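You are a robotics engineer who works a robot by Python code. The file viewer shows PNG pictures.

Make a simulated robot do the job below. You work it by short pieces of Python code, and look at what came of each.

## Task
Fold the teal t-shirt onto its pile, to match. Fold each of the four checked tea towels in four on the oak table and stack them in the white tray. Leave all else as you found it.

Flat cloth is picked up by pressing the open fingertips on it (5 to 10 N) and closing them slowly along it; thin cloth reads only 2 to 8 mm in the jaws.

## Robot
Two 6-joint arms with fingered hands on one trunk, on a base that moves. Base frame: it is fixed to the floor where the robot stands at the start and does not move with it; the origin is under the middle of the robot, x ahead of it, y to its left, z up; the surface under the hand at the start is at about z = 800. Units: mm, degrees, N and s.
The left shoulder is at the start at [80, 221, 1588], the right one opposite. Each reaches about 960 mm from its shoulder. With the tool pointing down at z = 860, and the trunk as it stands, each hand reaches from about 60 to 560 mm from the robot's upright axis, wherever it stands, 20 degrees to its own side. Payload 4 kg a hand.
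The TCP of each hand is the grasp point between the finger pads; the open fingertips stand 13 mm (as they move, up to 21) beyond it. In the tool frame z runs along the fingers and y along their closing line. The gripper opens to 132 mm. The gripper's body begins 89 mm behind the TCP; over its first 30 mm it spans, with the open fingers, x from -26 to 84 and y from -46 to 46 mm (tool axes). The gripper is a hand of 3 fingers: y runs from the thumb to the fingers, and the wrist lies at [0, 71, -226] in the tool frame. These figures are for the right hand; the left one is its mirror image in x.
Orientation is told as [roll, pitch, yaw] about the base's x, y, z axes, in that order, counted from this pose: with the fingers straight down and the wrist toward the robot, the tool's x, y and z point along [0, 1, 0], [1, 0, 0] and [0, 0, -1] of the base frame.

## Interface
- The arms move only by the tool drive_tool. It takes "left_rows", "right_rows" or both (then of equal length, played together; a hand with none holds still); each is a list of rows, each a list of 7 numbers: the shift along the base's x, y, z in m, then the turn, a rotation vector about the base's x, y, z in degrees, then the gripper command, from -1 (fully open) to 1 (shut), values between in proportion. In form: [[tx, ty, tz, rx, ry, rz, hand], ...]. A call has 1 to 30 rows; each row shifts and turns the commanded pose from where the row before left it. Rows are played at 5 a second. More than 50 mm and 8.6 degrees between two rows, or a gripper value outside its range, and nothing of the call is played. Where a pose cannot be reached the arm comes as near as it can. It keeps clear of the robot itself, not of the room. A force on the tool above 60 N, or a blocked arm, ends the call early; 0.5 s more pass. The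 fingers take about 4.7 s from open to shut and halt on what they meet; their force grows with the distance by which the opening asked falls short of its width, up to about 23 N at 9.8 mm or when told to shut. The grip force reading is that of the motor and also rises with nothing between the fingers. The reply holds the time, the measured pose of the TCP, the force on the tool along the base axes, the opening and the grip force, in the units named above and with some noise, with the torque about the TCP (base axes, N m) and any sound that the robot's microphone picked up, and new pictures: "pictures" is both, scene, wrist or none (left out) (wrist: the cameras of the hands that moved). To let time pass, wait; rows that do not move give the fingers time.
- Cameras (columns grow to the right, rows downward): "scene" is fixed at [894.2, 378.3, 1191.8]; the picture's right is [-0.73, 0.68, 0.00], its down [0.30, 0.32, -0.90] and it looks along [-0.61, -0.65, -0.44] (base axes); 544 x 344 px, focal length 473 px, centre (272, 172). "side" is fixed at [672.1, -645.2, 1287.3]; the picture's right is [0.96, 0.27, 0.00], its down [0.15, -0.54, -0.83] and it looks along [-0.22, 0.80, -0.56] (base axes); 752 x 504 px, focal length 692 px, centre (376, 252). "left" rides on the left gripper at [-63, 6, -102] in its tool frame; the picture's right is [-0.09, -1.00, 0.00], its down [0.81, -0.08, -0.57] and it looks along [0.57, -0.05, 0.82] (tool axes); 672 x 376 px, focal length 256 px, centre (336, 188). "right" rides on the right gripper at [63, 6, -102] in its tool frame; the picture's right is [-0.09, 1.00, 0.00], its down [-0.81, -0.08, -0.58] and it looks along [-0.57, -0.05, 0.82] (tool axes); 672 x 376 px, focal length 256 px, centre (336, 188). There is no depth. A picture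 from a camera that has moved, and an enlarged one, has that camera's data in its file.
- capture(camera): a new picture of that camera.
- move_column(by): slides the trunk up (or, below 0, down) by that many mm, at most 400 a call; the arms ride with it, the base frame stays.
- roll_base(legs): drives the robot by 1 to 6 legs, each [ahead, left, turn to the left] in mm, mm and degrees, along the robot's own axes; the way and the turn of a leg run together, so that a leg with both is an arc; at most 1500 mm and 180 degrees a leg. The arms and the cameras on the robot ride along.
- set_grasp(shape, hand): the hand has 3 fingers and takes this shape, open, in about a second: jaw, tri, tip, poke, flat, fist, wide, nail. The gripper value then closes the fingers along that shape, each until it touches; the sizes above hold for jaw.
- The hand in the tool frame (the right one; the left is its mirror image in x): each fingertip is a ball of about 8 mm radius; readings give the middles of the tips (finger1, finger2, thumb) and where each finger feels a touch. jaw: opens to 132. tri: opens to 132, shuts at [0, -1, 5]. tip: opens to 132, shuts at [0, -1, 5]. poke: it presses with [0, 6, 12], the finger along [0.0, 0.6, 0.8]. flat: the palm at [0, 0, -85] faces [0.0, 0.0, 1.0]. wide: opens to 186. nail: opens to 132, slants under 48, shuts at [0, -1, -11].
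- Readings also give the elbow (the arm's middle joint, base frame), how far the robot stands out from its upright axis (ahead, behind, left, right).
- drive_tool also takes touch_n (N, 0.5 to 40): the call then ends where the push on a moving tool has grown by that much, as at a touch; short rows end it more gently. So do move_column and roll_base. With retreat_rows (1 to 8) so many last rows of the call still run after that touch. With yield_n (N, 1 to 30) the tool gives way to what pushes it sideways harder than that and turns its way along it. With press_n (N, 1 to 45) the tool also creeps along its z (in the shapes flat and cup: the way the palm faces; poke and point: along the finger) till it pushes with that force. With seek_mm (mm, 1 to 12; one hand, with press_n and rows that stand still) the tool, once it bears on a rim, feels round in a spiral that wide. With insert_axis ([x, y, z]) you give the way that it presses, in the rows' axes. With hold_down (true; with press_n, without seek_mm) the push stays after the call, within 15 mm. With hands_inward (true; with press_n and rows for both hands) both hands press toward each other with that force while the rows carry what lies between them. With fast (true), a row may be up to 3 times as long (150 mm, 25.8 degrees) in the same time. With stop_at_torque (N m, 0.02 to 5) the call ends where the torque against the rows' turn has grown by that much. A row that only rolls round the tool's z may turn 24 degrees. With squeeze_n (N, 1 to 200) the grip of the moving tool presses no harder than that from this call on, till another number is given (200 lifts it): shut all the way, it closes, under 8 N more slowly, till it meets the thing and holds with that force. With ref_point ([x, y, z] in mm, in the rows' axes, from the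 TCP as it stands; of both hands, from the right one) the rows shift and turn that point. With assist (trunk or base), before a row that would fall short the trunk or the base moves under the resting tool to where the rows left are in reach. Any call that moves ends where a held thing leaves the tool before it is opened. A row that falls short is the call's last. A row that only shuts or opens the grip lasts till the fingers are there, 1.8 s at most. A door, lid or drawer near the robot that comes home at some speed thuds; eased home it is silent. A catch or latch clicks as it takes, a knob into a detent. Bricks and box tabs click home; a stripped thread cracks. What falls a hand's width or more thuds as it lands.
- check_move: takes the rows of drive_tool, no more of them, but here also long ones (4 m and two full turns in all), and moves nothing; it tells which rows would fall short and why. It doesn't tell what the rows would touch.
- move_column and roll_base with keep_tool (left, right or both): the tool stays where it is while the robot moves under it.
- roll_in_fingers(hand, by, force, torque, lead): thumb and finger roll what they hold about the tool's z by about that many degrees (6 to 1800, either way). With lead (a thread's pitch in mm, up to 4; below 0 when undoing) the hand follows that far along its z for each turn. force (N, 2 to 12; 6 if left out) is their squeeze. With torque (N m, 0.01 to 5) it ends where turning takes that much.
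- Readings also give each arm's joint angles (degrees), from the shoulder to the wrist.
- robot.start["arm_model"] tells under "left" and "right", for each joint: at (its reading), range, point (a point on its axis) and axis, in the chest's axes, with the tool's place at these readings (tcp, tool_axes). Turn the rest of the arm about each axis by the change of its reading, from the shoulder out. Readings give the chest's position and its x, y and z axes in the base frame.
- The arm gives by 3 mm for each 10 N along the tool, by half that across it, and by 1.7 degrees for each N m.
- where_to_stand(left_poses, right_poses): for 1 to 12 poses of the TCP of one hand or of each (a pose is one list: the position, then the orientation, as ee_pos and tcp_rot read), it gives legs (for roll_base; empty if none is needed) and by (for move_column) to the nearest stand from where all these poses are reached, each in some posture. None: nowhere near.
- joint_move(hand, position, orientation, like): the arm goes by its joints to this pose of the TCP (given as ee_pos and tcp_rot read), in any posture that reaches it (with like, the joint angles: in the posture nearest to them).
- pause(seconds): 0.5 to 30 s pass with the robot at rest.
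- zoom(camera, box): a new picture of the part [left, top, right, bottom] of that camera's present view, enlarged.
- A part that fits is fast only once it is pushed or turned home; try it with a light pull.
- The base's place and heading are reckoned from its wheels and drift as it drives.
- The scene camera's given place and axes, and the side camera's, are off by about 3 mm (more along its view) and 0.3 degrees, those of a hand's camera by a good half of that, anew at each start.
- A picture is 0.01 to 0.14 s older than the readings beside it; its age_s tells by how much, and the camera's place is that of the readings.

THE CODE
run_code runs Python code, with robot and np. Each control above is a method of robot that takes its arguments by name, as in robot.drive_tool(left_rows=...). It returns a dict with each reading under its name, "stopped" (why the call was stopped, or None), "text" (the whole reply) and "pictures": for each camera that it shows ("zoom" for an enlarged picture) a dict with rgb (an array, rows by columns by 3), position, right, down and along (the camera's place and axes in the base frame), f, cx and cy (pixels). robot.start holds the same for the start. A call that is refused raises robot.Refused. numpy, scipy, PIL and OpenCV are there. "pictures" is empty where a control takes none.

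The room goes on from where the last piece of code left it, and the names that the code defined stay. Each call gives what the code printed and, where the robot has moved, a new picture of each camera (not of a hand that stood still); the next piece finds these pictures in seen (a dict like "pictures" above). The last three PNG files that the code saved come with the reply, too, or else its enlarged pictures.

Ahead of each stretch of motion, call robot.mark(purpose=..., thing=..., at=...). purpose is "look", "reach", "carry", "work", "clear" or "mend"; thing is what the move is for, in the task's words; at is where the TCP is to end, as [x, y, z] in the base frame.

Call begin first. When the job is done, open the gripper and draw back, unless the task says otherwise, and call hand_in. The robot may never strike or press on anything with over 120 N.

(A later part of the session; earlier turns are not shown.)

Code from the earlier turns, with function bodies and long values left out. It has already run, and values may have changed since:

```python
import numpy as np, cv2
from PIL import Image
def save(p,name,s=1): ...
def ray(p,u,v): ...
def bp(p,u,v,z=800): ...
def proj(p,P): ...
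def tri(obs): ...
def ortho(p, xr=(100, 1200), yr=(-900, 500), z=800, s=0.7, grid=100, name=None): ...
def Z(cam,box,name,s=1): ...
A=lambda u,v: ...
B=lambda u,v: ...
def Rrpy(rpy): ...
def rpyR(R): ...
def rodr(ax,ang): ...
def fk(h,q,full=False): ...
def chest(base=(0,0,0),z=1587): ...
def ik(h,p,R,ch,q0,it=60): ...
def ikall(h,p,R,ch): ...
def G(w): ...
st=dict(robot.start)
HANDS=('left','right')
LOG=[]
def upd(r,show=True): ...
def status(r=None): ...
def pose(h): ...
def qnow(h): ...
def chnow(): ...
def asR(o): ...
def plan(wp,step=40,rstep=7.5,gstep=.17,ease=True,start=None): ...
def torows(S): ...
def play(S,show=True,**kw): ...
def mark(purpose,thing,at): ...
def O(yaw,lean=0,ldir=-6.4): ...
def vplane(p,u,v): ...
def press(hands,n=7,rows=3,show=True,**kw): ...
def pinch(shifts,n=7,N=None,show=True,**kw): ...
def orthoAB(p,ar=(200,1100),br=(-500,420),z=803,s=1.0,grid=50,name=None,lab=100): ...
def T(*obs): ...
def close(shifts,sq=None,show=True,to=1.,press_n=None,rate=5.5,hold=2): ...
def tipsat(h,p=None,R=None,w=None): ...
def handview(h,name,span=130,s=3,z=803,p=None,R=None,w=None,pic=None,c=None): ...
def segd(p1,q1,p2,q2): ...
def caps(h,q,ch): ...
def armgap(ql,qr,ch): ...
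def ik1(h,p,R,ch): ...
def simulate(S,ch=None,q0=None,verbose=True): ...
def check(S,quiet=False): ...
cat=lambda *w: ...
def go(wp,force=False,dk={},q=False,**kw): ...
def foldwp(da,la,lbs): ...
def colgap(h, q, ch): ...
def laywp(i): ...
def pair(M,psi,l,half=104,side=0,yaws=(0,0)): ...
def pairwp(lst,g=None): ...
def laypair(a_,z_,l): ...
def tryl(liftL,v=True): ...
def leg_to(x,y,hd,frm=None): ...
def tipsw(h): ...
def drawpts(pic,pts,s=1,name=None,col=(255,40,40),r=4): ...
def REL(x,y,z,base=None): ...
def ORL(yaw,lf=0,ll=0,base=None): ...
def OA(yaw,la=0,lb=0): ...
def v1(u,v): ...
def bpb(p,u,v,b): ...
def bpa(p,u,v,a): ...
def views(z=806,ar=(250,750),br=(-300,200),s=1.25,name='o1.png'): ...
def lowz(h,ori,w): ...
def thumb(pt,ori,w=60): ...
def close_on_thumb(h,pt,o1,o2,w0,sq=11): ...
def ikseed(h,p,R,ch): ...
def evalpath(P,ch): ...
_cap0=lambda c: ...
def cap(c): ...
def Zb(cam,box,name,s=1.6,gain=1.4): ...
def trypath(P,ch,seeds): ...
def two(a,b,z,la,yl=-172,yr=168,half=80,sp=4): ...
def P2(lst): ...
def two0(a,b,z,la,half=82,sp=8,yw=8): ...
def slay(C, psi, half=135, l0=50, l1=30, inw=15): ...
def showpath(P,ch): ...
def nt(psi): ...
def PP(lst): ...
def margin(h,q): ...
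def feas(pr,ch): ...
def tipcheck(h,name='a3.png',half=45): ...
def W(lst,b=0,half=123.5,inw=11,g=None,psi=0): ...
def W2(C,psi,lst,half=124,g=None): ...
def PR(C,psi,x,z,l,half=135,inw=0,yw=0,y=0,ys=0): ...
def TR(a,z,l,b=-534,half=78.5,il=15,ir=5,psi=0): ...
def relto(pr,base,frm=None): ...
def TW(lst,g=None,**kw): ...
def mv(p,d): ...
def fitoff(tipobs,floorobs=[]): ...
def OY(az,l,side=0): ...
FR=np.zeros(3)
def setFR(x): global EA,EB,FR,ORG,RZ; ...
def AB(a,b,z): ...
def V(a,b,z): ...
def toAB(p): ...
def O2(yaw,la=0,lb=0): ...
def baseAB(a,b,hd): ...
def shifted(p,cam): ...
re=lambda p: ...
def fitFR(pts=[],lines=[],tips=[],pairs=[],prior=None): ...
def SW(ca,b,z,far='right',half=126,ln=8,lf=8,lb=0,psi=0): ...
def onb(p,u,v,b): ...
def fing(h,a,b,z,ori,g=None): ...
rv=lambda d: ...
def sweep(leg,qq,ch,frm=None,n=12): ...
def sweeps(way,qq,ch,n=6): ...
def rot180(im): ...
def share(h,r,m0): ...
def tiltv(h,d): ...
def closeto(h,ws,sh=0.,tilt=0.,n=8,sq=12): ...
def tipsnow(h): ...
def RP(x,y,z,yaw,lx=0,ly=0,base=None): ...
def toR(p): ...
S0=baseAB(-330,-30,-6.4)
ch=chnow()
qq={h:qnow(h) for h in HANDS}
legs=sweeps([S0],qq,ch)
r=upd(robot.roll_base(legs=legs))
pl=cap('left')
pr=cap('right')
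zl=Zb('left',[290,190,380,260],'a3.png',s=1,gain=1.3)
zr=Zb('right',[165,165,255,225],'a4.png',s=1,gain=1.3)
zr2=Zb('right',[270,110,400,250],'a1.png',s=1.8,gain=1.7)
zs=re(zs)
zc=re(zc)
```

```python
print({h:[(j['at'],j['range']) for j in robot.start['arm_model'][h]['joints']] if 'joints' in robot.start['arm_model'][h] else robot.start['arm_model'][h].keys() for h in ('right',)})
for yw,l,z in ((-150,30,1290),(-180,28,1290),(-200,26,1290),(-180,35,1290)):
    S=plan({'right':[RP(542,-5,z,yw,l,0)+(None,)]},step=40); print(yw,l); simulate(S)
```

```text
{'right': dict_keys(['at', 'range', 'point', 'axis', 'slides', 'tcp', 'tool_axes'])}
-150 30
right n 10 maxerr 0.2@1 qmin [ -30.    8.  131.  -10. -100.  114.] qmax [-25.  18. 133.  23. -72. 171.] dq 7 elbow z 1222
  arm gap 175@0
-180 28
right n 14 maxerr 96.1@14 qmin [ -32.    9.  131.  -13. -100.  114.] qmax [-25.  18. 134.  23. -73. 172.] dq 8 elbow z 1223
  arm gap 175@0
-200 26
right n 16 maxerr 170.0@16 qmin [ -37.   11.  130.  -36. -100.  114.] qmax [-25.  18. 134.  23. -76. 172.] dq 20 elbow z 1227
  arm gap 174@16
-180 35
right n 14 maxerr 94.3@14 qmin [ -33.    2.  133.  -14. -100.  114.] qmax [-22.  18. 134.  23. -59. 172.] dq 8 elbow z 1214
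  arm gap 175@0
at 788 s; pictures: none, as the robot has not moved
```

```python
for n,uv in dict(lobe=(585,632),end=(648,495),lobe1=(365,610),inner=(440,580)).items(): print(n,[toR(bp(zr2,*uv,z)).round() for z in (1090,1060,1030)])
ch=chnow(); rp=pose('right')
def viewof(h,pr,X):
    p,R=pr; sx=1 if h=='right' else -1
    c=p+R@np.array([63*sx,6,-102.]); rt=R@np.array([-0.09,sx*1.,0]); dn=R@np.array([-0.81*sx,-0.08,-0.58]); al=R@np.array([-0.57*sx,-0.05,0.82])
    d=np.array(X)-c; return (336+256*(d@rt)/(d@al)).round(),(188+256*(d@dn)/(d@al)).round()
tg=[RP(*x,0)[0] for x in ((455,0,1070),(490,-25,1080),(470,0,1150),(500,0,980))]
for x,y,z,yw,lx,ly in [(400,20,1105,90,62,-8),(390,30,1100,85,68,-12),(380,40,1090,80,72,-15),(400,60,1100,70,62,-25),(380,20,1080,90,75,-8)]:
    p=RP(x,y,z,yw,lx,ly); print((x,y,z,yw,lx,ly),feas({'left':p,'right':rp},ch),ikseed('left',p[0],p[1],ch),[viewof('left',p,X) for X in tg])
```

```text
lobe [array([ 480.,   31., 1090.]), array([ 477.,   34., 1060.]), array([ 473.,   36., 1030.])]
end [array([ 520.,    9., 1090.]), array([ 520.,   10., 1060.]), array([ 520.,   11., 1030.])]
lobe1 [array([ 491.,   98., 1090.]), array([ 488.,  106., 1060.]), array([ 486.,  114., 1030.])]
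inner [array([ 498.,   75., 1090.]), array([ 496.,   81., 1060.]), array([ 494.,   87., 1030.])]
(400, 20, 1105, 90, 62, -8) (93, 125, 14) [-41.2 -32.8 120.8  27.8 -16.2  84.5] [(353.0, 130.0), (386.0, 88.0), (396.0, -8.0), (330.0, 150.0)]
(390, 30, 1100, 85, 68, -12) None None [(361.0, 124.0), (387.0, 85.0), (395.0, -16.0), (334.0, 156.0)]
(380, 40, 1090, 80, 72, -15) (127, 120, 14) [-35.7 -37.5 114.4  93.6 -16.7   4.8] [(369.0, 110.0), (391.0, 74.0), (395.0, -35.0), (342.0, 154.0)]
(400, 60, 1100, 70, 62, -25) (158, 69, 14) [ -8.8 -34.5 119.1  73.8 -55.2  21.7] [(385.0, 118.0), (398.0, 73.0), (417.0, -24.0), (345.0, 150.0)]
(380, 20, 1080, 90, 75, -8) None None [(356.0, 105.0), (386.0, 73.0), (392.0, -51.0), (331.0, 154.0)]
at 788 s; pictures: none, as the robot has not moved
```

```python
tg=[RP(*x,0)[0] for x in ((478,33,1065),(520,10,1085),(490,20,1150),(500,30,980))]
for x,y,z,yw,lx,ly in [(405,70,1110,70,55,-18),(405,55,1110,80,52,-12),(410,45,1115,88,50,-8),(400,60,1100,72,60,-20)]:
    p=RP(x,y,z,yw,lx,ly); print((x,y,z,yw,lx,ly),[viewof('left',p,X) for X in tg]); S=plan({'left':[p+(G(44),)]},step=35); simulate(S)
```

```text
(405, 70, 1110, 70, 55, -18) [(353.0, 102.0), (368.0, 36.0), (392.0, -45.0), (341.0, 140.0)]
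left n 11 maxerr 0.0@10 qmin [ -11.  -33.  120.   11. -109.   -3.] qmax [  2. -15. 126.  58. -58.  42.] dq 9 elbow z 1215
  arm gap 154@11
(405, 55, 1110, 80, 52, -12) [(345.0, 98.0), (372.0, 30.0), (399.0, -48.0), (333.0, 131.0)]
left n 12 maxerr 0.1@11 qmin [ -21.  -33.  120.   11. -109.   -3.] qmax [  1. -15. 127.  49. -47.  62.] dq 10 elbow z 1215
  arm gap 130@12
(410, 45, 1115, 88, 50, -8) [(339.0, 105.0), (375.0, 39.0), (403.0, -26.0), (328.0, 131.0)]
left n 13 maxerr 0.1@12 qmin [ -27.  -31.  120.   11. -109.   -3.] qmax [  0. -15. 128.  44. -42.  80.] dq 9 elbow z 1215
  arm gap 116@13
(400, 60, 1100, 72, 60, -20) [(338.0, 101.0), (355.0, 38.0), (374.0, -54.0), (328.0, 146.0)]
left n 12 maxerr 0.0@11 qmin [ -13.  -35.  120.   11. -109.   -3.] qmax [  3. -15. 123.  66. -50.  32.] dq 9 elbow z 1215
  arm gap 149@12
at 788 s; pictures: none, as the robot has not moved
```

```python
p=RP(408,55,1128,82,52,-12)
mark('reach','purple tea towel',RP(485,30,1085,82)[0])
r=go({'left':[p+(G(44),)]},step=35,q=True)
pl=cap('left'); zl=Zb('left',[190,0,490,220],'a1.png',s=1.8,gain=1.4)
zr3=Zb('right',[270,150,400,270],'a2.png',s=1.4,gain=1.7)
```

```text
t 791.2 stopped None base [-333.1, 10.3, -9.1] chest [-329.6, 15.7, 1586.9]
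  left [78.8, 0.2, 1128.4] [-53.1, 4.1, 70.9] F [-0.8, -0.2, 1.3] w 43.4 gf 0.0 q [-21. -33. 130.  47. -48.  66.]
  right [203.7, -70.7, 1350.9] [40.0, -0.1, -98.8] F [-0.7, 1.0, -0.2] w 5.9 gf 12.2 q [ -25.   18.  133.   22. -100.  114.]
    left joints allow a turn about the tool's z of [360.0, -220.0]
at 791 s; pictures: scene, left, side, a1.png, a2.png
```

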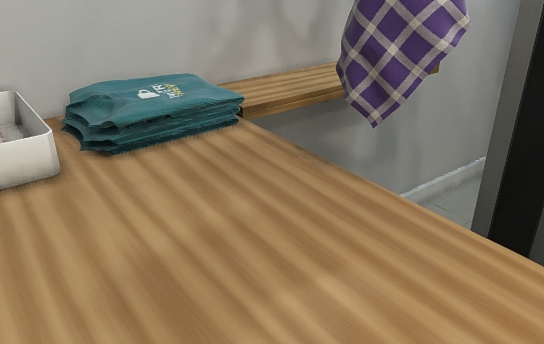

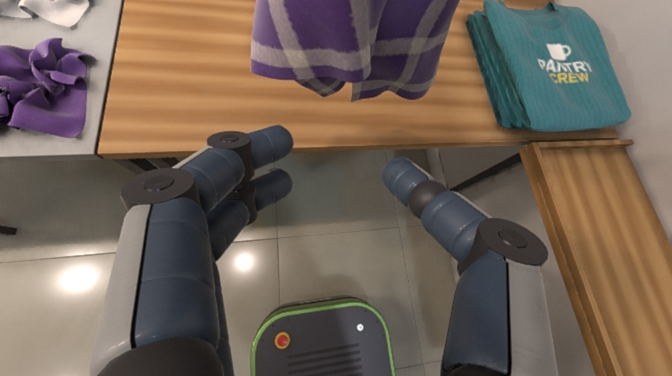

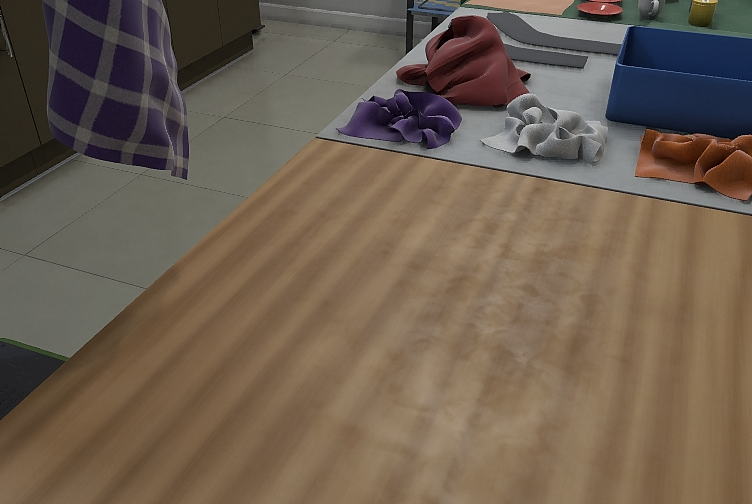

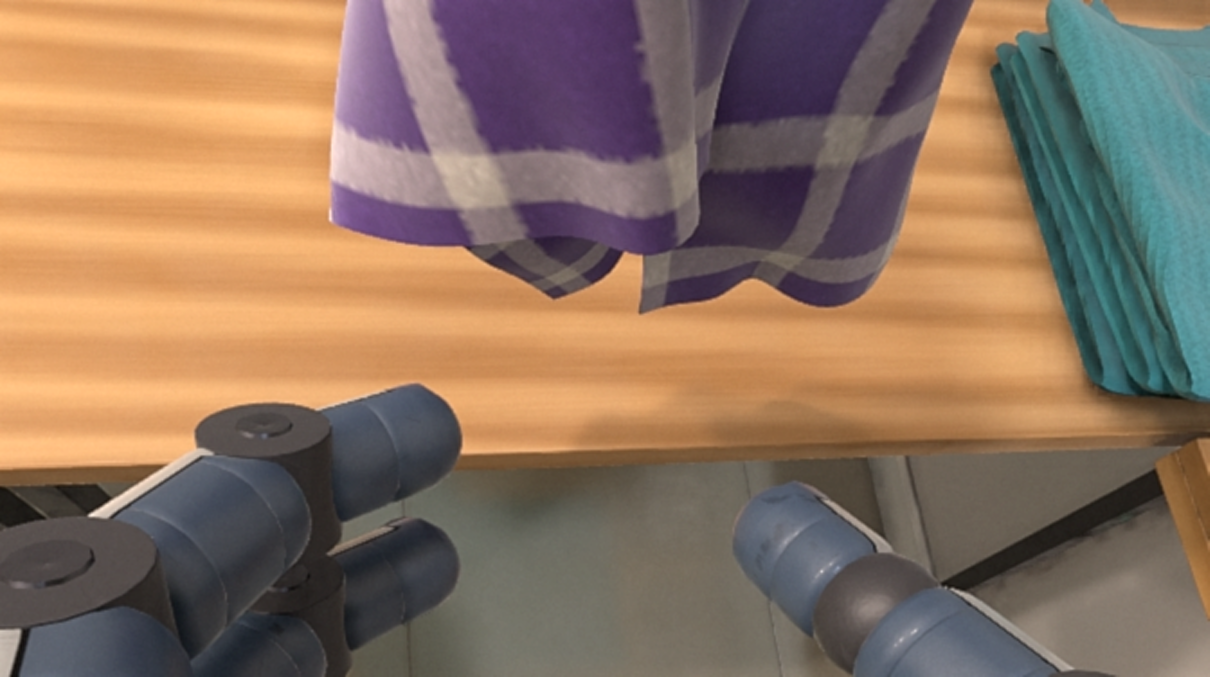

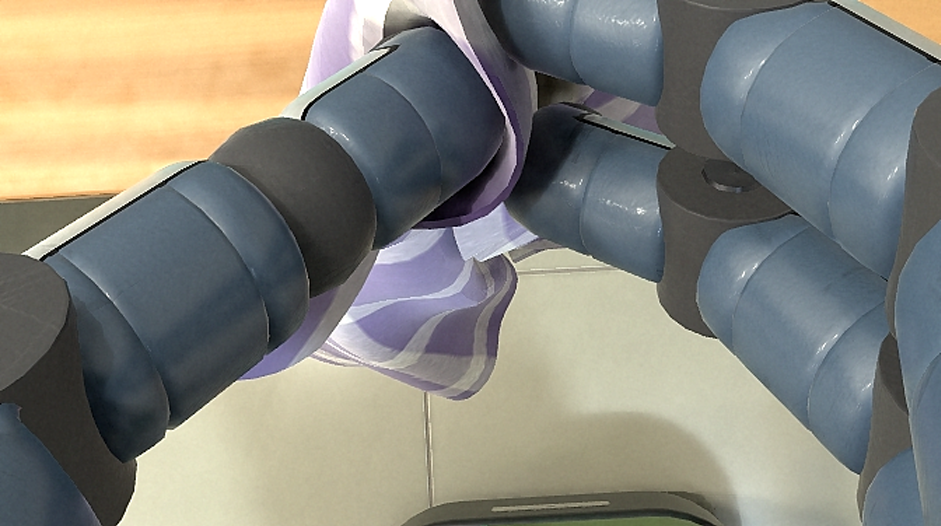

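```python
for L in LOG:
    for h in HANDS:
        t=L.get(h+'_touch')
        if t and any(x is not None for x in t) and h+'_fingertips' in L:
            tp=np.array(L[h+'_fingertips']); s=[]
            for i,x in enumerate(t):
                if x is not None: s.append((i,(np.array(x)-tp[i]).round(1).tolist()))
            if L[h+'_ee_pos'][2]<835: print(L['t'],h,'w',L[h+'_gripper_width'],'z',L[h+'_ee_pos'][2],L[h+'_tcp_rot'][:2],L[h+'_force'][2],s)
```

```text
312.3 left w 51.8 z 816.2 [-8.4, -2.1] 7.2 [(2, [5.1, -3.2, 9.7])]
354.6 right w 47.5 z 817.0 [-0.2, -3.3] 4.3 [(2, [0.7, -2.9, 10.7])]
635.4 right w 55.3 z 816.7 [13.7, -1.8] 7.7 [(1, [-3.9, 0.8, 8.0]), (2, [-4.3, -2.9, 9.7])]
636.8 right w 54.2 z 817.5 [13.7, -1.9] 7.2 [(1, [-4.9, 1.5, 9.2]), (2, [-5.4, -4.2, 9.7])]
638.6 right w 21.8 z 815.5 [13.6, -2.1] 1.6 [(1, [-3.6, -0.6, 8.2])]
641.9 right w 6.1 z 816.0 [13.8, -2.1] 5.4 [(1, [-4.0, -2.3, 9.2])]
650.3 left w 72.0 z 815.0 [-2.8, -0.7] 5.8 [(2, [5.1, -4.6, 9.7])]
650.3 right w 79.7 z 815.4 [4.1, -0.7] 11.1 [(2, [-4.8, -3.8, 9.7])]
708.1 right w 48.8 z 817.4 [9.8, -2.8] 9.3 [(2, [-5.5, -3.4, 10.3])]
710.7 right w 31.9 z 816.3 [9.6, -2.2] 11.6 [(2, [-5.9, -1.8, 9.6])]
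at 791 s; pictures: none, as the robot has not moved
```

```python
zr4=Zb('right',[296,196,356,246],'a2.png',s=1.5,gain=1.6)
zl2=Zb('left',[245,0,395,90],'a1.png',s=1.5,gain=1.7)
```

```text
at 791 s; pictures: a2.png, a1.png
```

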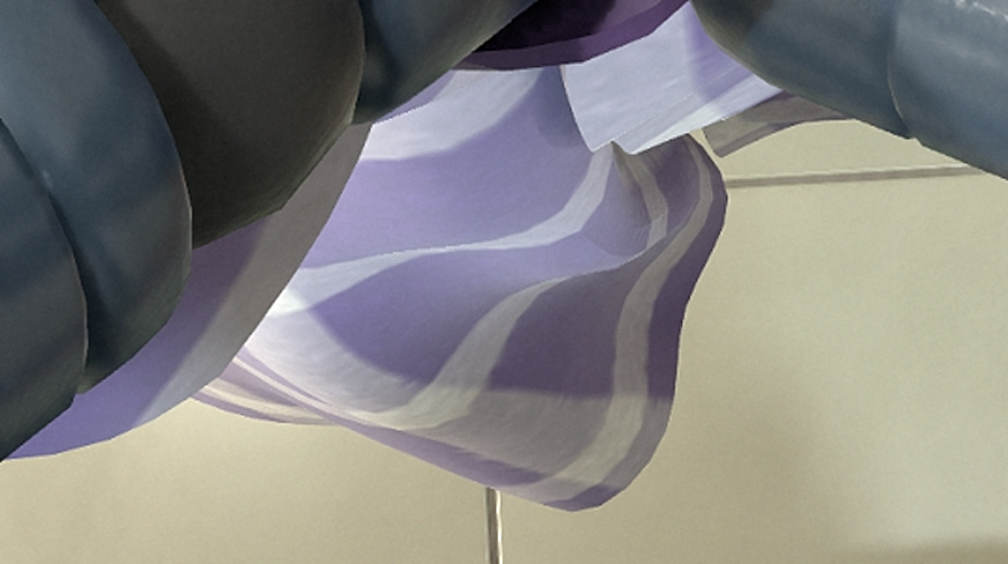

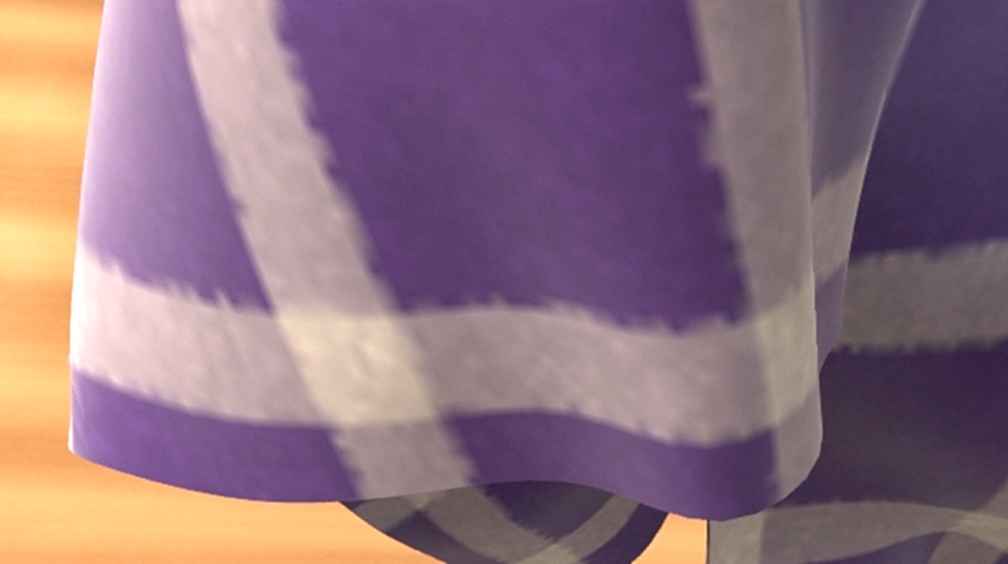

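```python
def TRr(*obs):
    X,e=tri(obs); return toR(X).round(1),[tuple(np.round(x,1)) for x in e]
print('S1xborder',TRr((zl2,785,365),(zr4,588,470)))
print('S2xborder',TRr((zl2,355,365),(zr4,408,415)))
print('hem S1',TRr((zl2,790,495),(zr4,562,505)))
print('hem S2',TRr((zl2,415,492),(zr4,365,430)))
print('front edge at 2nd long stripe',TRr((zl2,855,230),(zr4,675,400)))
for z in (1070,1090,1110): print(z,[toR(bp(zr4,*uv,z)).round() for uv in ((600,505),(650,460),(675,390),(682,320))])
```

```text
S1xborder (array([ 487.3,   25.9, 1116.1]), [(5.4, 2.1), (-4.3, -1.6)])
S2xborder (array([ 495.7,   58.3, 1103.4]), [(94.2, 24.9), (-77.7, -9.5)])
hem S1 (array([ 480.9,   27.1, 1107.1]), [(-24.0, -10.3), (20.1, 8.7)])
hem S2 (array([ 492.1,   58.9, 1091.2]), [(26.3, 8.3), (-22.4, -4.4)])
front edge at 2nd long stripe (array([ 496.6,   16.7, 1122.6]), [(28.4, 10.8), (-23.4, -8.8)])
1070 [array([ 477.,   27., 1070.]), array([ 483.,   20., 1070.]), array([ 492.,   16., 1070.]), array([ 502.,   15., 1070.])]
1090 [array([ 480.,   26., 1090.]), array([ 485.,   19., 1090.]), array([ 494.,   15., 1090.]), array([ 503.,   14., 1090.])]
1110 [array([ 482.,   25., 1110.]), array([ 487.,   18., 1110.]), array([ 496.,   14., 1110.]), array([ 504.,   13., 1110.])]
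at 791 s; pictures: none, as the robot has not moved
```

```python
ori=(125,45,8)
fin=RP(493,30,1126,*ori); pre=(fin[0]-fin[1][:,2]*45+RP(0,-4,0,0,base=(0,0,st['robot x, y, heading'][2]))[0],fin[1])
print([toR(t).round() for t in tipsat('left',pre[0],pre[1],50)],[toR(t).round() for t in tipsat('left',fin[0],fin[1],50)])
S=plan({'left':[pre+(G(50),),fin+(G(50),)]},step=25); simulate(S); check(S)
```

```text
[array([ 443.,   43., 1136.]), array([ 456.,   55., 1152.]), array([ 479.,   -8., 1165.])] [array([ 475.,   53., 1105.]), array([ 488.,   65., 1120.]), array([ 511.,    2., 1133.])]
left n 9 maxerr 0.1@4 qmin [-42. -32. 119. -19. -49.  66.] qmax [-20. -15. 131.  47. -35. 155.] dq 18 elbow z 1215
  arm gap 66@7
every row is in reach
at 791 s; pictures: scene, side
```

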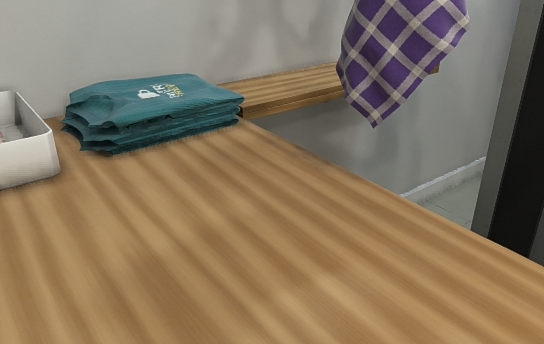

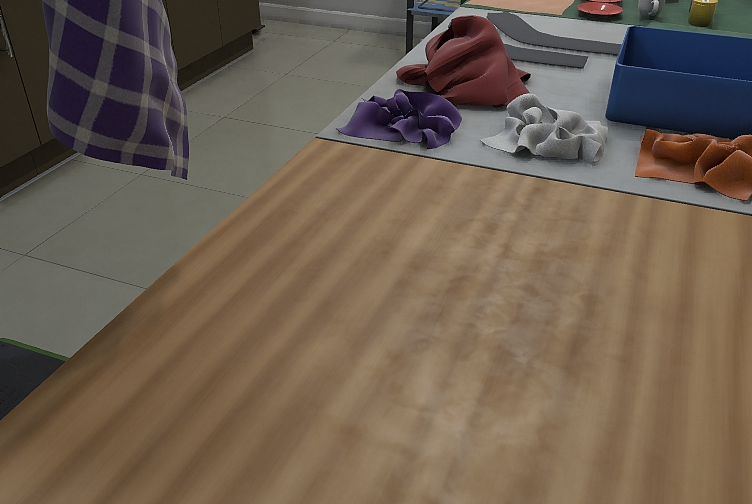

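```python
r=go({'left':[pre+(G(50),)]},step=25,q=True)
zl3=Zb('left',[200,0,500,220],'a1.png',s=1.7,gain=1.6)
im=np.array(Image.open('a1.png')).copy()
for t in tipsat('left',fin[0],fin[1],50)+[fin[0]]:
    uv,d=proj(zl3,t); cv2.circle(im,(int(uv[0]),int(uv[1])),int(8*zl3['f']/d),(255,255,0),1)
Image.fromarray(im).save('a1.png')
zr5=Zb('right',[290,186,370,256],'a2.png',s=1.4,gain=1.6)
```

```text
t 793.2 stopped None base [-333.1, 10.3, -9.1] chest [-329.3, 15.6, 1586.9]
  left [125.0, -43.2, 1156.5] [-43.1, 17.4, 109.0] F [-0.7, -0.2, 1.9] w 49.0 gf 0.2 q [-43. -18. 127. -22. -42. 158.]
  right [203.4, -70.8, 1351.0] [40.0, -0.1, -98.8] F [-0.5, 1.0, -0.2] w 5.9 gf 12.3 q [ -25.   18.  134.   22. -100.  114.]
    left joints allow a turn about the tool's z of [100.0, 0.0]
at 793 s; pictures: scene, left, side, a1.png, a2.png
```

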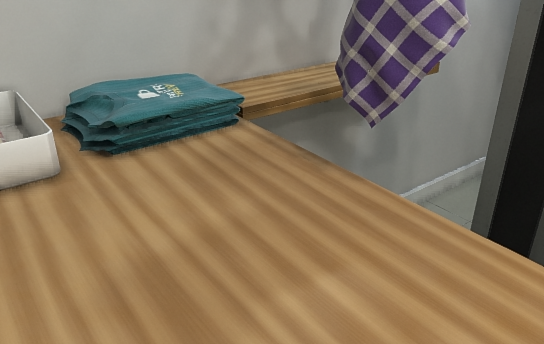

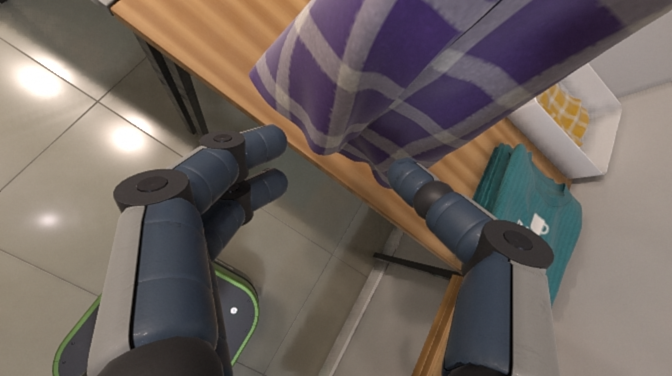

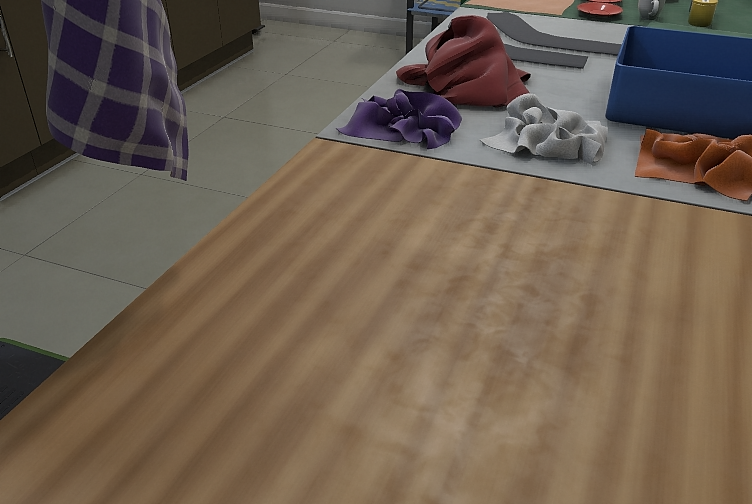

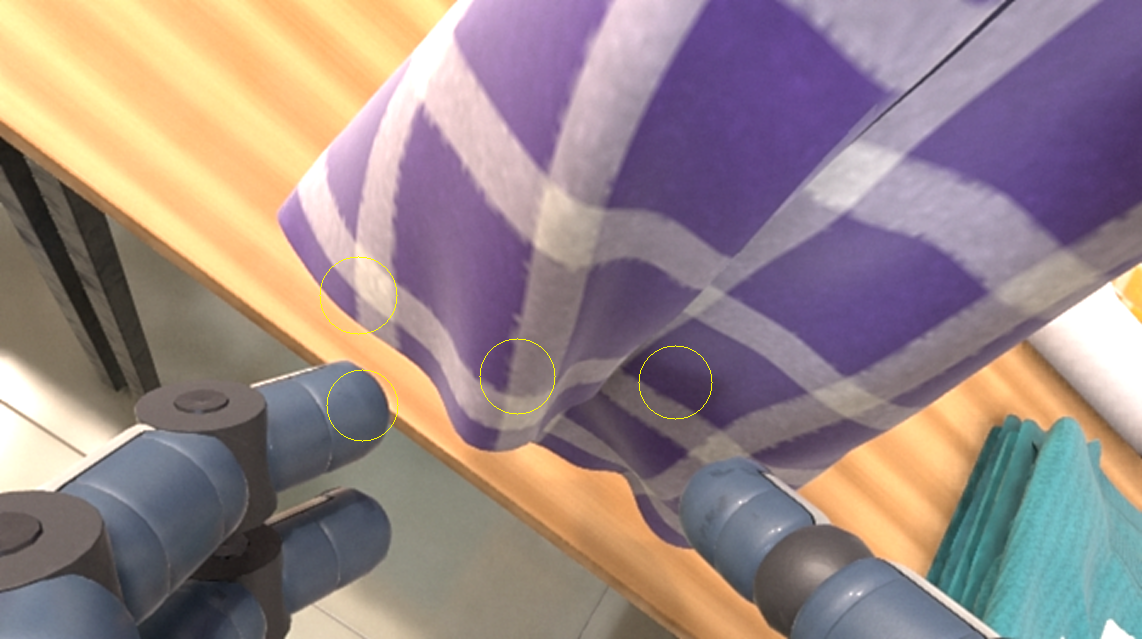

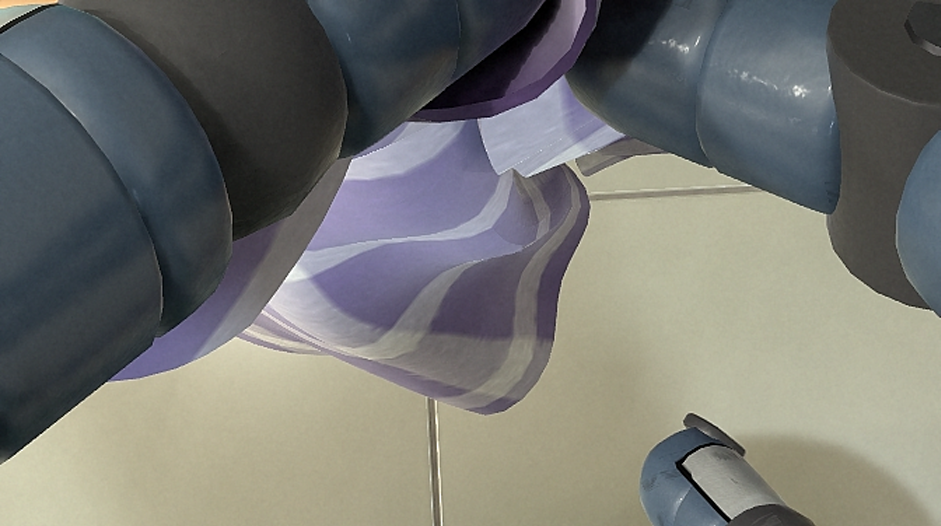

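```python
print('turn stripe',TRr((zl2,785,365),(zl3,530,410)),TRr((zl3,530,410),(zr5,490,385)))
print('next stripe',TRr((zl2,355,365),(zl3,372,290)))
print('2nd ring at turn stripe',TRr((zl3,565,222),(zr5,385,345)))
print('border end',TRr((zl3,620,368),(zr5,572,215)),TRr((zl3,620,368),(zr5,530,300)))
zc=Zb('scene',[320,0,544,140],'a2.png',s=1.7,gain=1.3)
LB=AB(282.8,-5.5,914.8)
for n,uv in dict(S9=(228,470),S8=(310,395),S7=(400,295),S6=(497,190),S5=(592,92)).items():
    o,d=ray(zc,*uv); print(n,[toR(o+d*t/np.linalg.norm(d)).round() for t in (760,790,820)])
print(toR(LB),np.linalg.norm(LB-o))
for x in [(486,26,1114),(496,60,1100)]: print(proj(zc,RP(*x,0)[0]))
```

```text
turn stripe (array([ 499.5,   21. , 1103.6]), [(2.9, 1.5), (-0.6, -1.4)]) (array([ 488.4,   24.8, 1126.9]), [(-2.0, -3.1), (3.9, 1.3)])
next stripe (array([ 500.7,   67. , 1100.9]), [(7.4, 4.2), (-1.8, -3.5)])
2nd ring at turn stripe (array([ 499.9,   40.1, 1163.9]), [(5.3, 7.2), (-8.7, -1.1)])
border end (array([ 517.3,    9.6, 1114.3]), [(0.2, 0.4), (-0.6, -0.2)]) (array([ 503.3,   15.9, 1137.2]), [(-2.7, -4.6), (5.8, 2.0)])
S9 [array([622.,  31., 946.]), array([601.,  13., 937.]), array([579.,  -5., 927.])]
S8 [array([599.,  46., 975.]), array([576.,  29., 966.]), array([553.,  11., 958.])]
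S7 [array([ 574.,   62., 1012.]), array([ 550.,   45., 1005.]), array([527.,  28., 998.])]
S6 [array([ 552.,   81., 1050.]), array([ 527.,   64., 1044.]), array([ 502.,   48., 1039.])]
S5 [array([ 533.,   99., 1084.]), array([ 507.,   84., 1080.]), array([ 482.,   68., 1076.])]
[606.8  16.1 914.8] 791.0425846725458
(array([504.8, -26. ]), 740.3932309330233)
(array([562. ,  24.1]), 716.8890651804634)
at 793 s; pictures: a2.png
```

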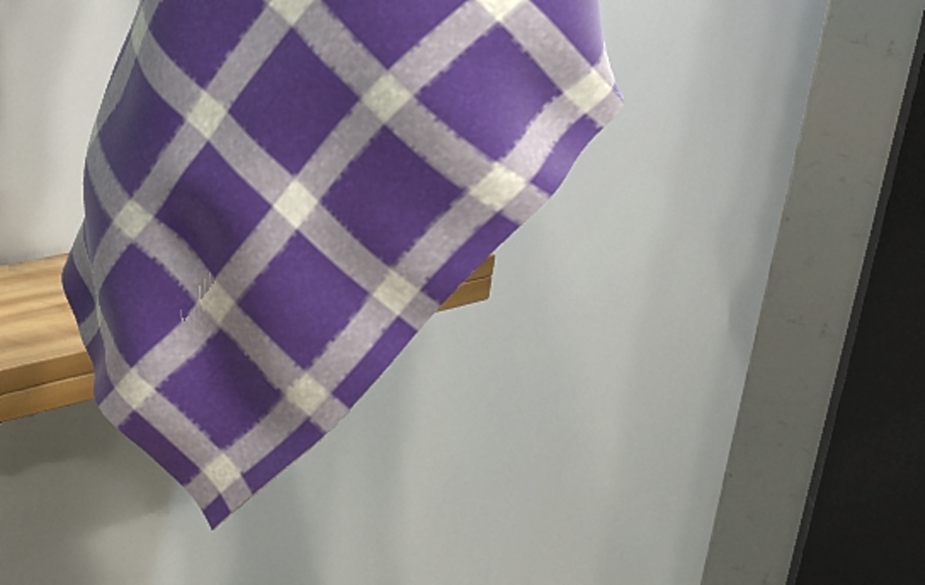

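```python
print('RB',TRr((zl,641,312),(zr4,718,157)),TRr((zl,641,312),(zr5,582,175)))
print('RB x S9',TRr((zl,655,268),(zl3,560,428)))
print('hem notch',TRr((zl,755,278),(zl3,622,472)))
print('hem low',TRr((zl,835,305),(zl3,680,545)))
zl4=Zb('left',[310,105,420,195],'a1.png',s=1.5,gain=1.9)
RB=tri([(zl,641,312),(zr5,582,175)])[0]; print(proj(zl4,RB),proj(cap('side'),RB))
im=np.array(Image.open('a1.png')).copy(); uv,_=proj(zl4,RB); cv2.circle(im,(int(uv[0]),int(uv[1])),8,(255,255,0),1); Image.fromarray(im).save('a1.png')
```

```text
RB (array([ 523.8,    9.7, 1022. ]), [(1.2, 0.5), (-2.5, -0.9)]) (array([ 524.7,    9.6, 1020.9]), [(0.6, 0.2), (-0.9, -0.4)])
RB x S9 (array([ 544.5,   -2.4, 1016.2]), [(9.5, 3.6), (-4.8, -8.2)])
hem notch (array([ 547.5,  -38.1, 1009.2]), [(-1.4, -0.7), (0.6, 1.3)])
hem low (array([546.4, -80. , 992.8]), [(5.7, 1.9), (-2.7, -4.7)])
(array([271.6, 288.1]), 266.6680941176229) (array([102.1,  81.7]), 741.0223256601472)
at 793 s; pictures: a1.png
```

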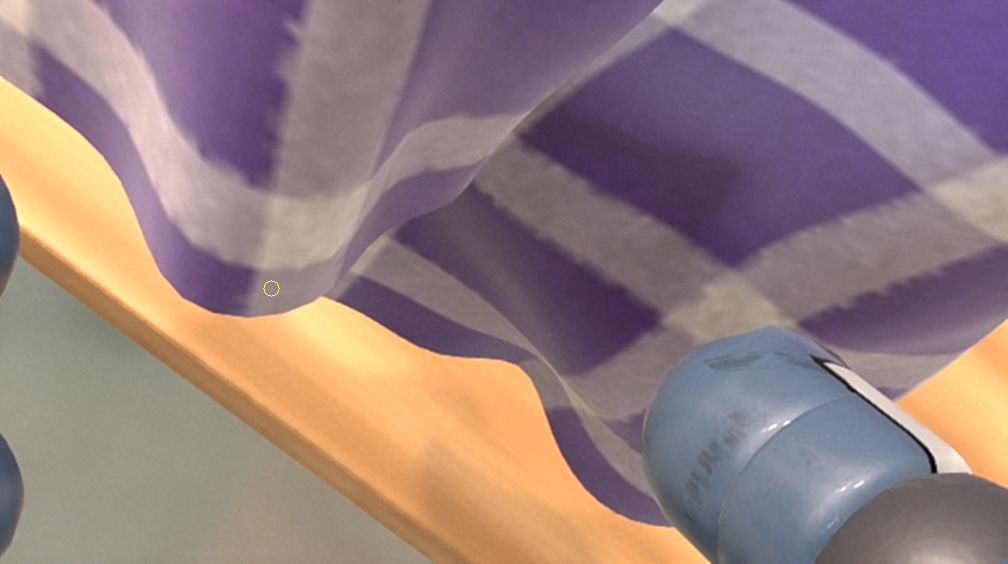

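```python
def RZY(x,y,z,az,el,roll=0,base=None,left=True):
    """tool z toward azimuth az, elevation el; closing line level, pointing to the left of z (left=True) ; roll about z"""
    b=base or st['robot x, y, heading']; Rz=rodr([0,0,1],np.radians(b[2])); a,e=np.radians([az,el])
    zt=np.array([np.cos(a)*np.cos(e),np.sin(a)*np.cos(e),np.sin(e)]); yt=np.array([-np.sin(a),np.cos(a),0.])*(1 if left else -1)
    R=rodr(zt,np.radians(roll))@np.stack([np.cross(yt,zt),yt,zt],1)
    return (Rz@np.array([x,y,z],float)+[b[0],b[1],0],Rz@R)
for az,el in ((-30,-10),(-35,-15),(-40,-12)):
    fin=RZY(537,-8,1040,az,el); pre=(fin[0]-fin[1][:,2]*65,fin[1]); mid=RZY(430,55,1110,-28,-38)
    print(az,el,[toR(t).round() for t in tipsat('left',fin[0],fin[1],40)],toR(pre[0]).round())
    S=plan({'left':[mid+(G(44),),pre+(G(40),),fin+(G(40),)]},step=25); simulate(S); check(S)
```

```text
-30 -10 [array([ 554.,   15., 1027.]), array([ 557.,   13., 1051.]), array([ 526.,  -35., 1039.])] [ 482.   24. 1051.]
left n 16 maxerr 0.2@5 qmin [-43. -28.  81. -21. -75.  -8.] qmax [ -5.  -7. 131.  91. -37. 157.] dq 20 elbow z 1210
  arm gap 61@0
every row is in reach
-35 -15 [array([ 555.,   14., 1027.]), array([ 560.,   11., 1050.]), array([ 524.,  -34., 1039.])] [ 486.   28. 1057.]
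left n 15 maxerr 0.2@5 qmin [-43. -28.  83. -21. -75.   1.] qmax [ -3.  -6. 131.  83. -37. 157.] dq 20 elbow z 1210
  arm gap 61@0
every row is in reach
-40 -12 [array([ 557.,   12., 1027.]), array([ 561.,    9., 1051.]), array([ 521.,  -33., 1039.])] [ 488.   33. 1054.]
left n 16 maxerr 0.2@5 qmin [-43. -28.  79. -21. -79.  -5.] qmax [  0.  -3. 130.  85. -37. 157.] dq 20 elbow z 1210
  arm gap 61@0
every row is in reach
at 793 s; pictures: scene, side
```

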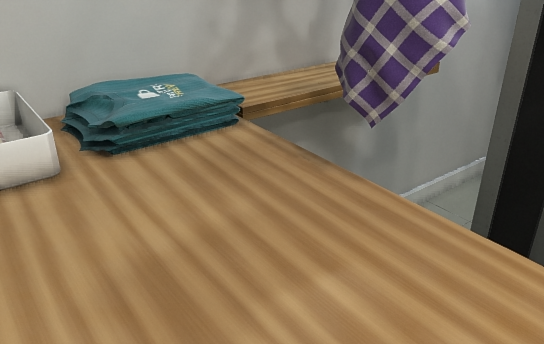

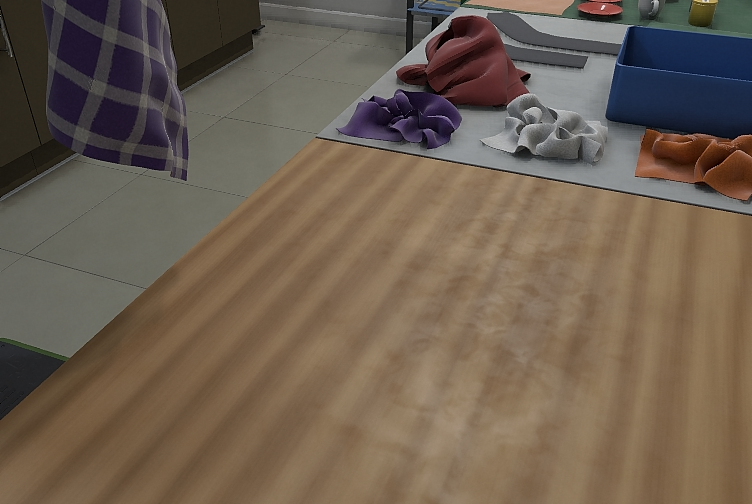

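```python
fin=RZY(536,-7,1040,-33,-13); pre=(fin[0]-fin[1][:,2]*65,fin[1]); mid=RZY(430,55,1105,-28,-38)
mark('reach','purple tea towel',fin[0])
r=go({'left':[mid+(G(44),),pre+(G(40),)]},step=25,q=True)
zl5=Zb('left',[200,0,500,220],'a1.png',s=1.7,gain=1.6)
im=np.array(Image.open('a1.png')).copy()
for t in tipsat('left',fin[0],fin[1],40)+[fin[0]]:
    uv,d=proj(zl5,t); cv2.circle(im,(int(uv[0]),int(uv[1])),int(8*zl5['f']/d),(255,255,0),1)
uv,_=proj(zl5,RB); cv2.circle(im,(int(uv[0]),int(uv[1])),5,(255,0,0),2)
Image.fromarray(im).save('a1.png')
zr6=Zb('right',[290,186,370,256],'a2.png',s=1.4,gain=1.6)
```

```text
t 796.4 stopped None base [-333.1, 10.3, -9.1] chest [-329.3, 15.5, 1586.9]
  left [148.3, -38.4, 1055.3] [-77.0, 0.1, 48.0] F [-1.8, -1.9, 2.2] w 41.0 gf 0.1 q [ -4. -17.  94.  84. -68.  -1.]
  right [203.2, -70.8, 1351.1] [40.0, -0.1, -98.8] F [0.0, 0.6, -0.2] w 5.9 gf 12.0 q [ -25.   18.  134.   22. -100.  114.]
    left joints allow a turn about the tool's z of [240.0, -90.0]
at 798 s; pictures: scene, left, side, a1.png, a2.png
```

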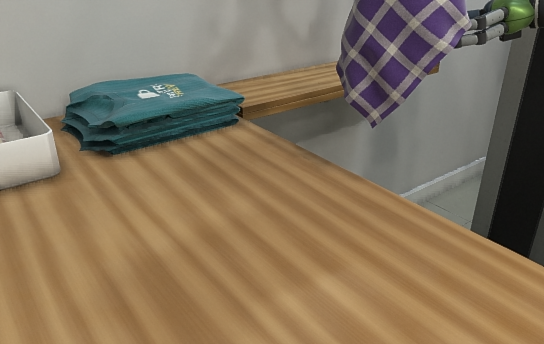

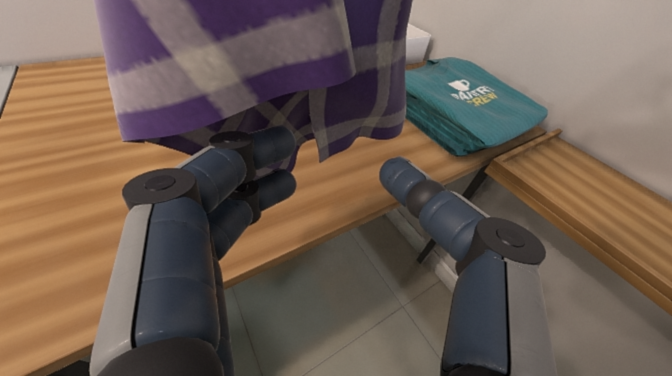

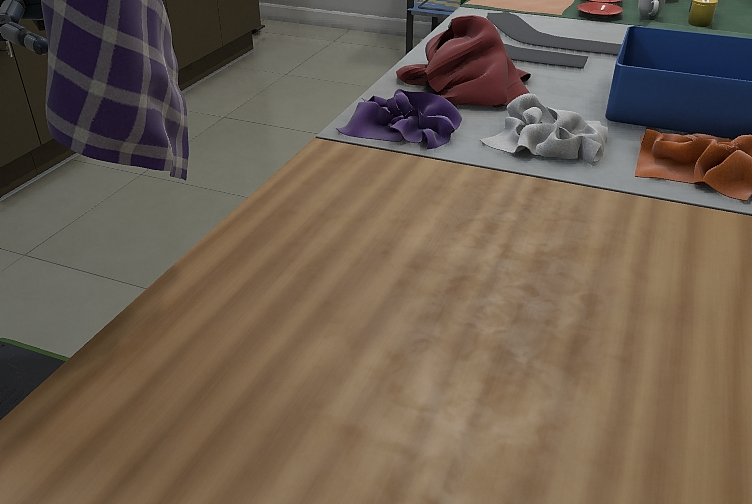

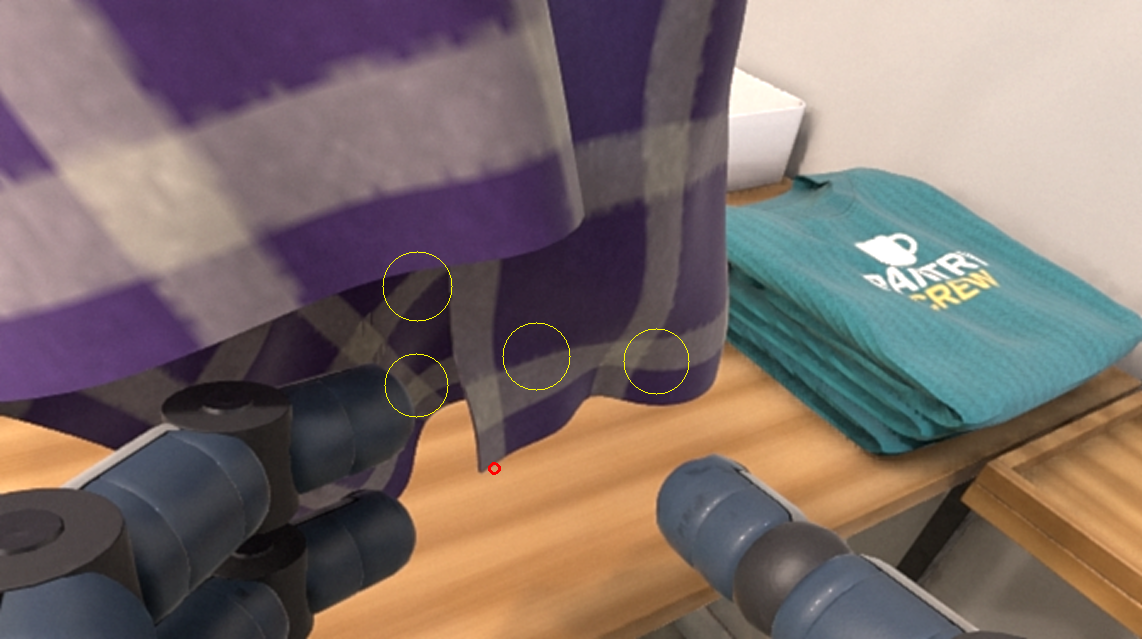

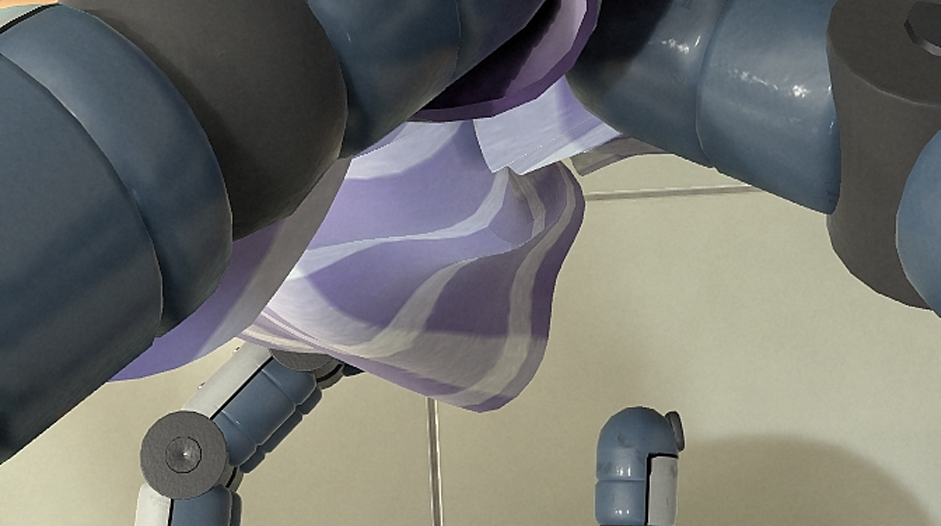

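```python
yv=fin[1][:,1]; zv=fin[1][:,2]
r=go({'left':[(fin[0]-zv*30+yv*6,fin[1],G(40)),(fin[0]+yv*6,fin[1],G(40))]},step=18,q=True)
Image.fromarray(np.clip(cap('left')['rgb']*1.8,0,255).astype(np.uint8)).resize((1008,564)).save('a2.png')
```

```text
t 799.0 stopped None base [-333.1, 10.3, -9.1] chest [-328.5, 15.2, 1586.9]
  left [198.8, -77.9, 1039.1] [-77.0, 0.1, 48.0] F [-2.0, -1.7, 1.9] w 41.0 gf 0.1 q [ -9.  -7.  83.  86. -63.  -2.]
  right [203.7, -71.0, 1350.9] [40.0, -0.1, -98.8] F [-0.2, 1.0, -0.1] w 5.9 gf 11.9 q [ -25.   18.  134.   22. -100.  114.]
    left joints allow a turn about the tool's z of [240.0, -80.0]
at 799 s; pictures: scene, left, side, a2.png
```

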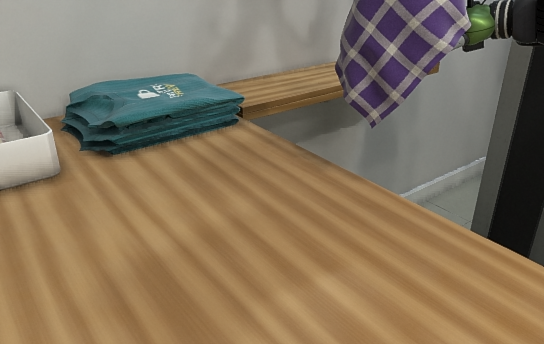

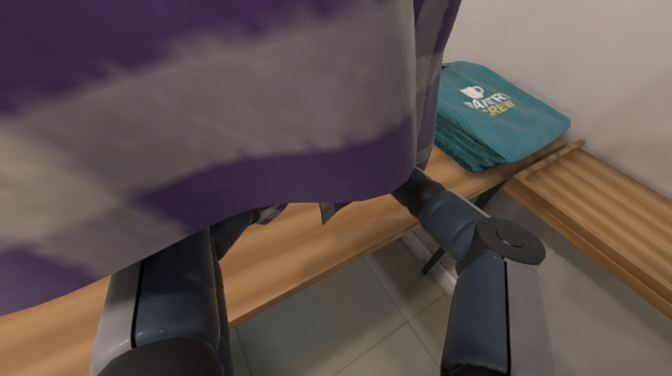

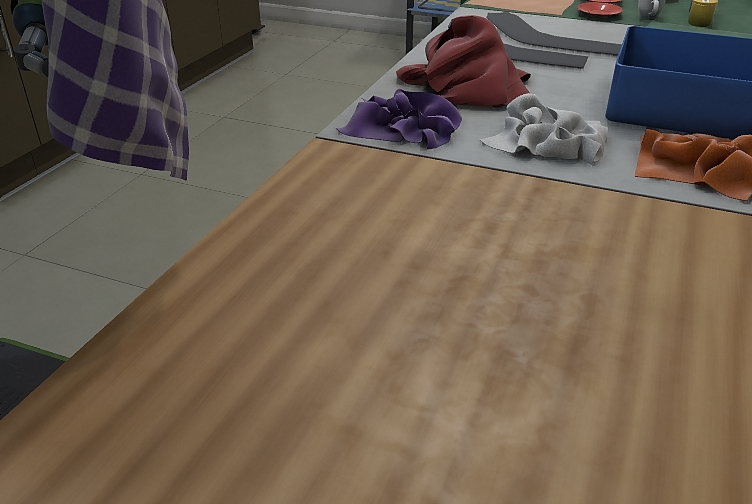

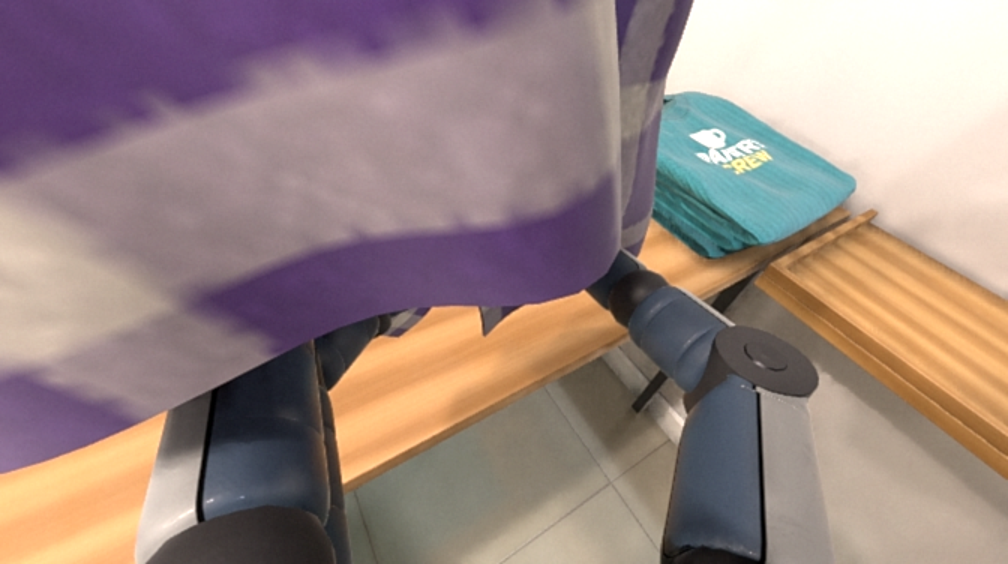

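```python
r=close({'left':list(-yv*6)},sq=12)
p=RZY(470,35,1050,-33,-13)
r=go({'left':[p+(None,)]},step=18,q=True)
Image.fromarray(np.clip(cap('left')['rgb']*1.8,0,255).astype(np.uint8)).resize((1008,564)).save('a2.png')
```

```text
t 803.8 stopped None base [-333.1, 10.3, -9.1] chest [-328.7, 15.3, 1586.9]
  left [195.2, -82.1, 1039.2] [-77.0, 0.1, 48.0] F [-1.7, -2.1, 1.9] w 7.0 gf 11.9 q [-10.  -7.  83.  86. -62.  -2.]
  right [203.7, -71.0, 1350.9] [40.0, -0.1, -98.8] F [0.1, 0.7, -0.1] w 5.9 gf 11.8 q [ -25.   18.  134.   22. -100.  114.]
    left_mean force [-1.75, -1.89, 1.94]
    right_mean force [-0.27, 0.88, -0.24]
    left joints allow a turn about the tool's z of [240.0, -80.0]
  tips left [[-12.7, 8.3, 3.4], [12.0, 8.3, 4.0], [-0.2, -7.2, 2.4]]
t 805.7 stopped None base [-333.1, 10.3, -9.1] chest [-329.4, 15.5, 1586.9]
  left [136.9, -29.8, 1050.7] [-77.0, 0.1, 48.0] F [-0.8, -1.5, 2.0] w 5.2 gf 11.9 q [ -3. -18.  95.  84. -69.  -2.]
  right [203.6, -70.9, 1350.9] [40.0, -0.1, -98.8] F [0.0, 0.6, -0.2] w 5.9 gf 12.0 q [ -25.   18.  134.   22. -100.  114.]
    left joints allow a turn about the tool's z of [240.0, -90.0]
at 806 s; pictures: scene, left, side, a2.png
```

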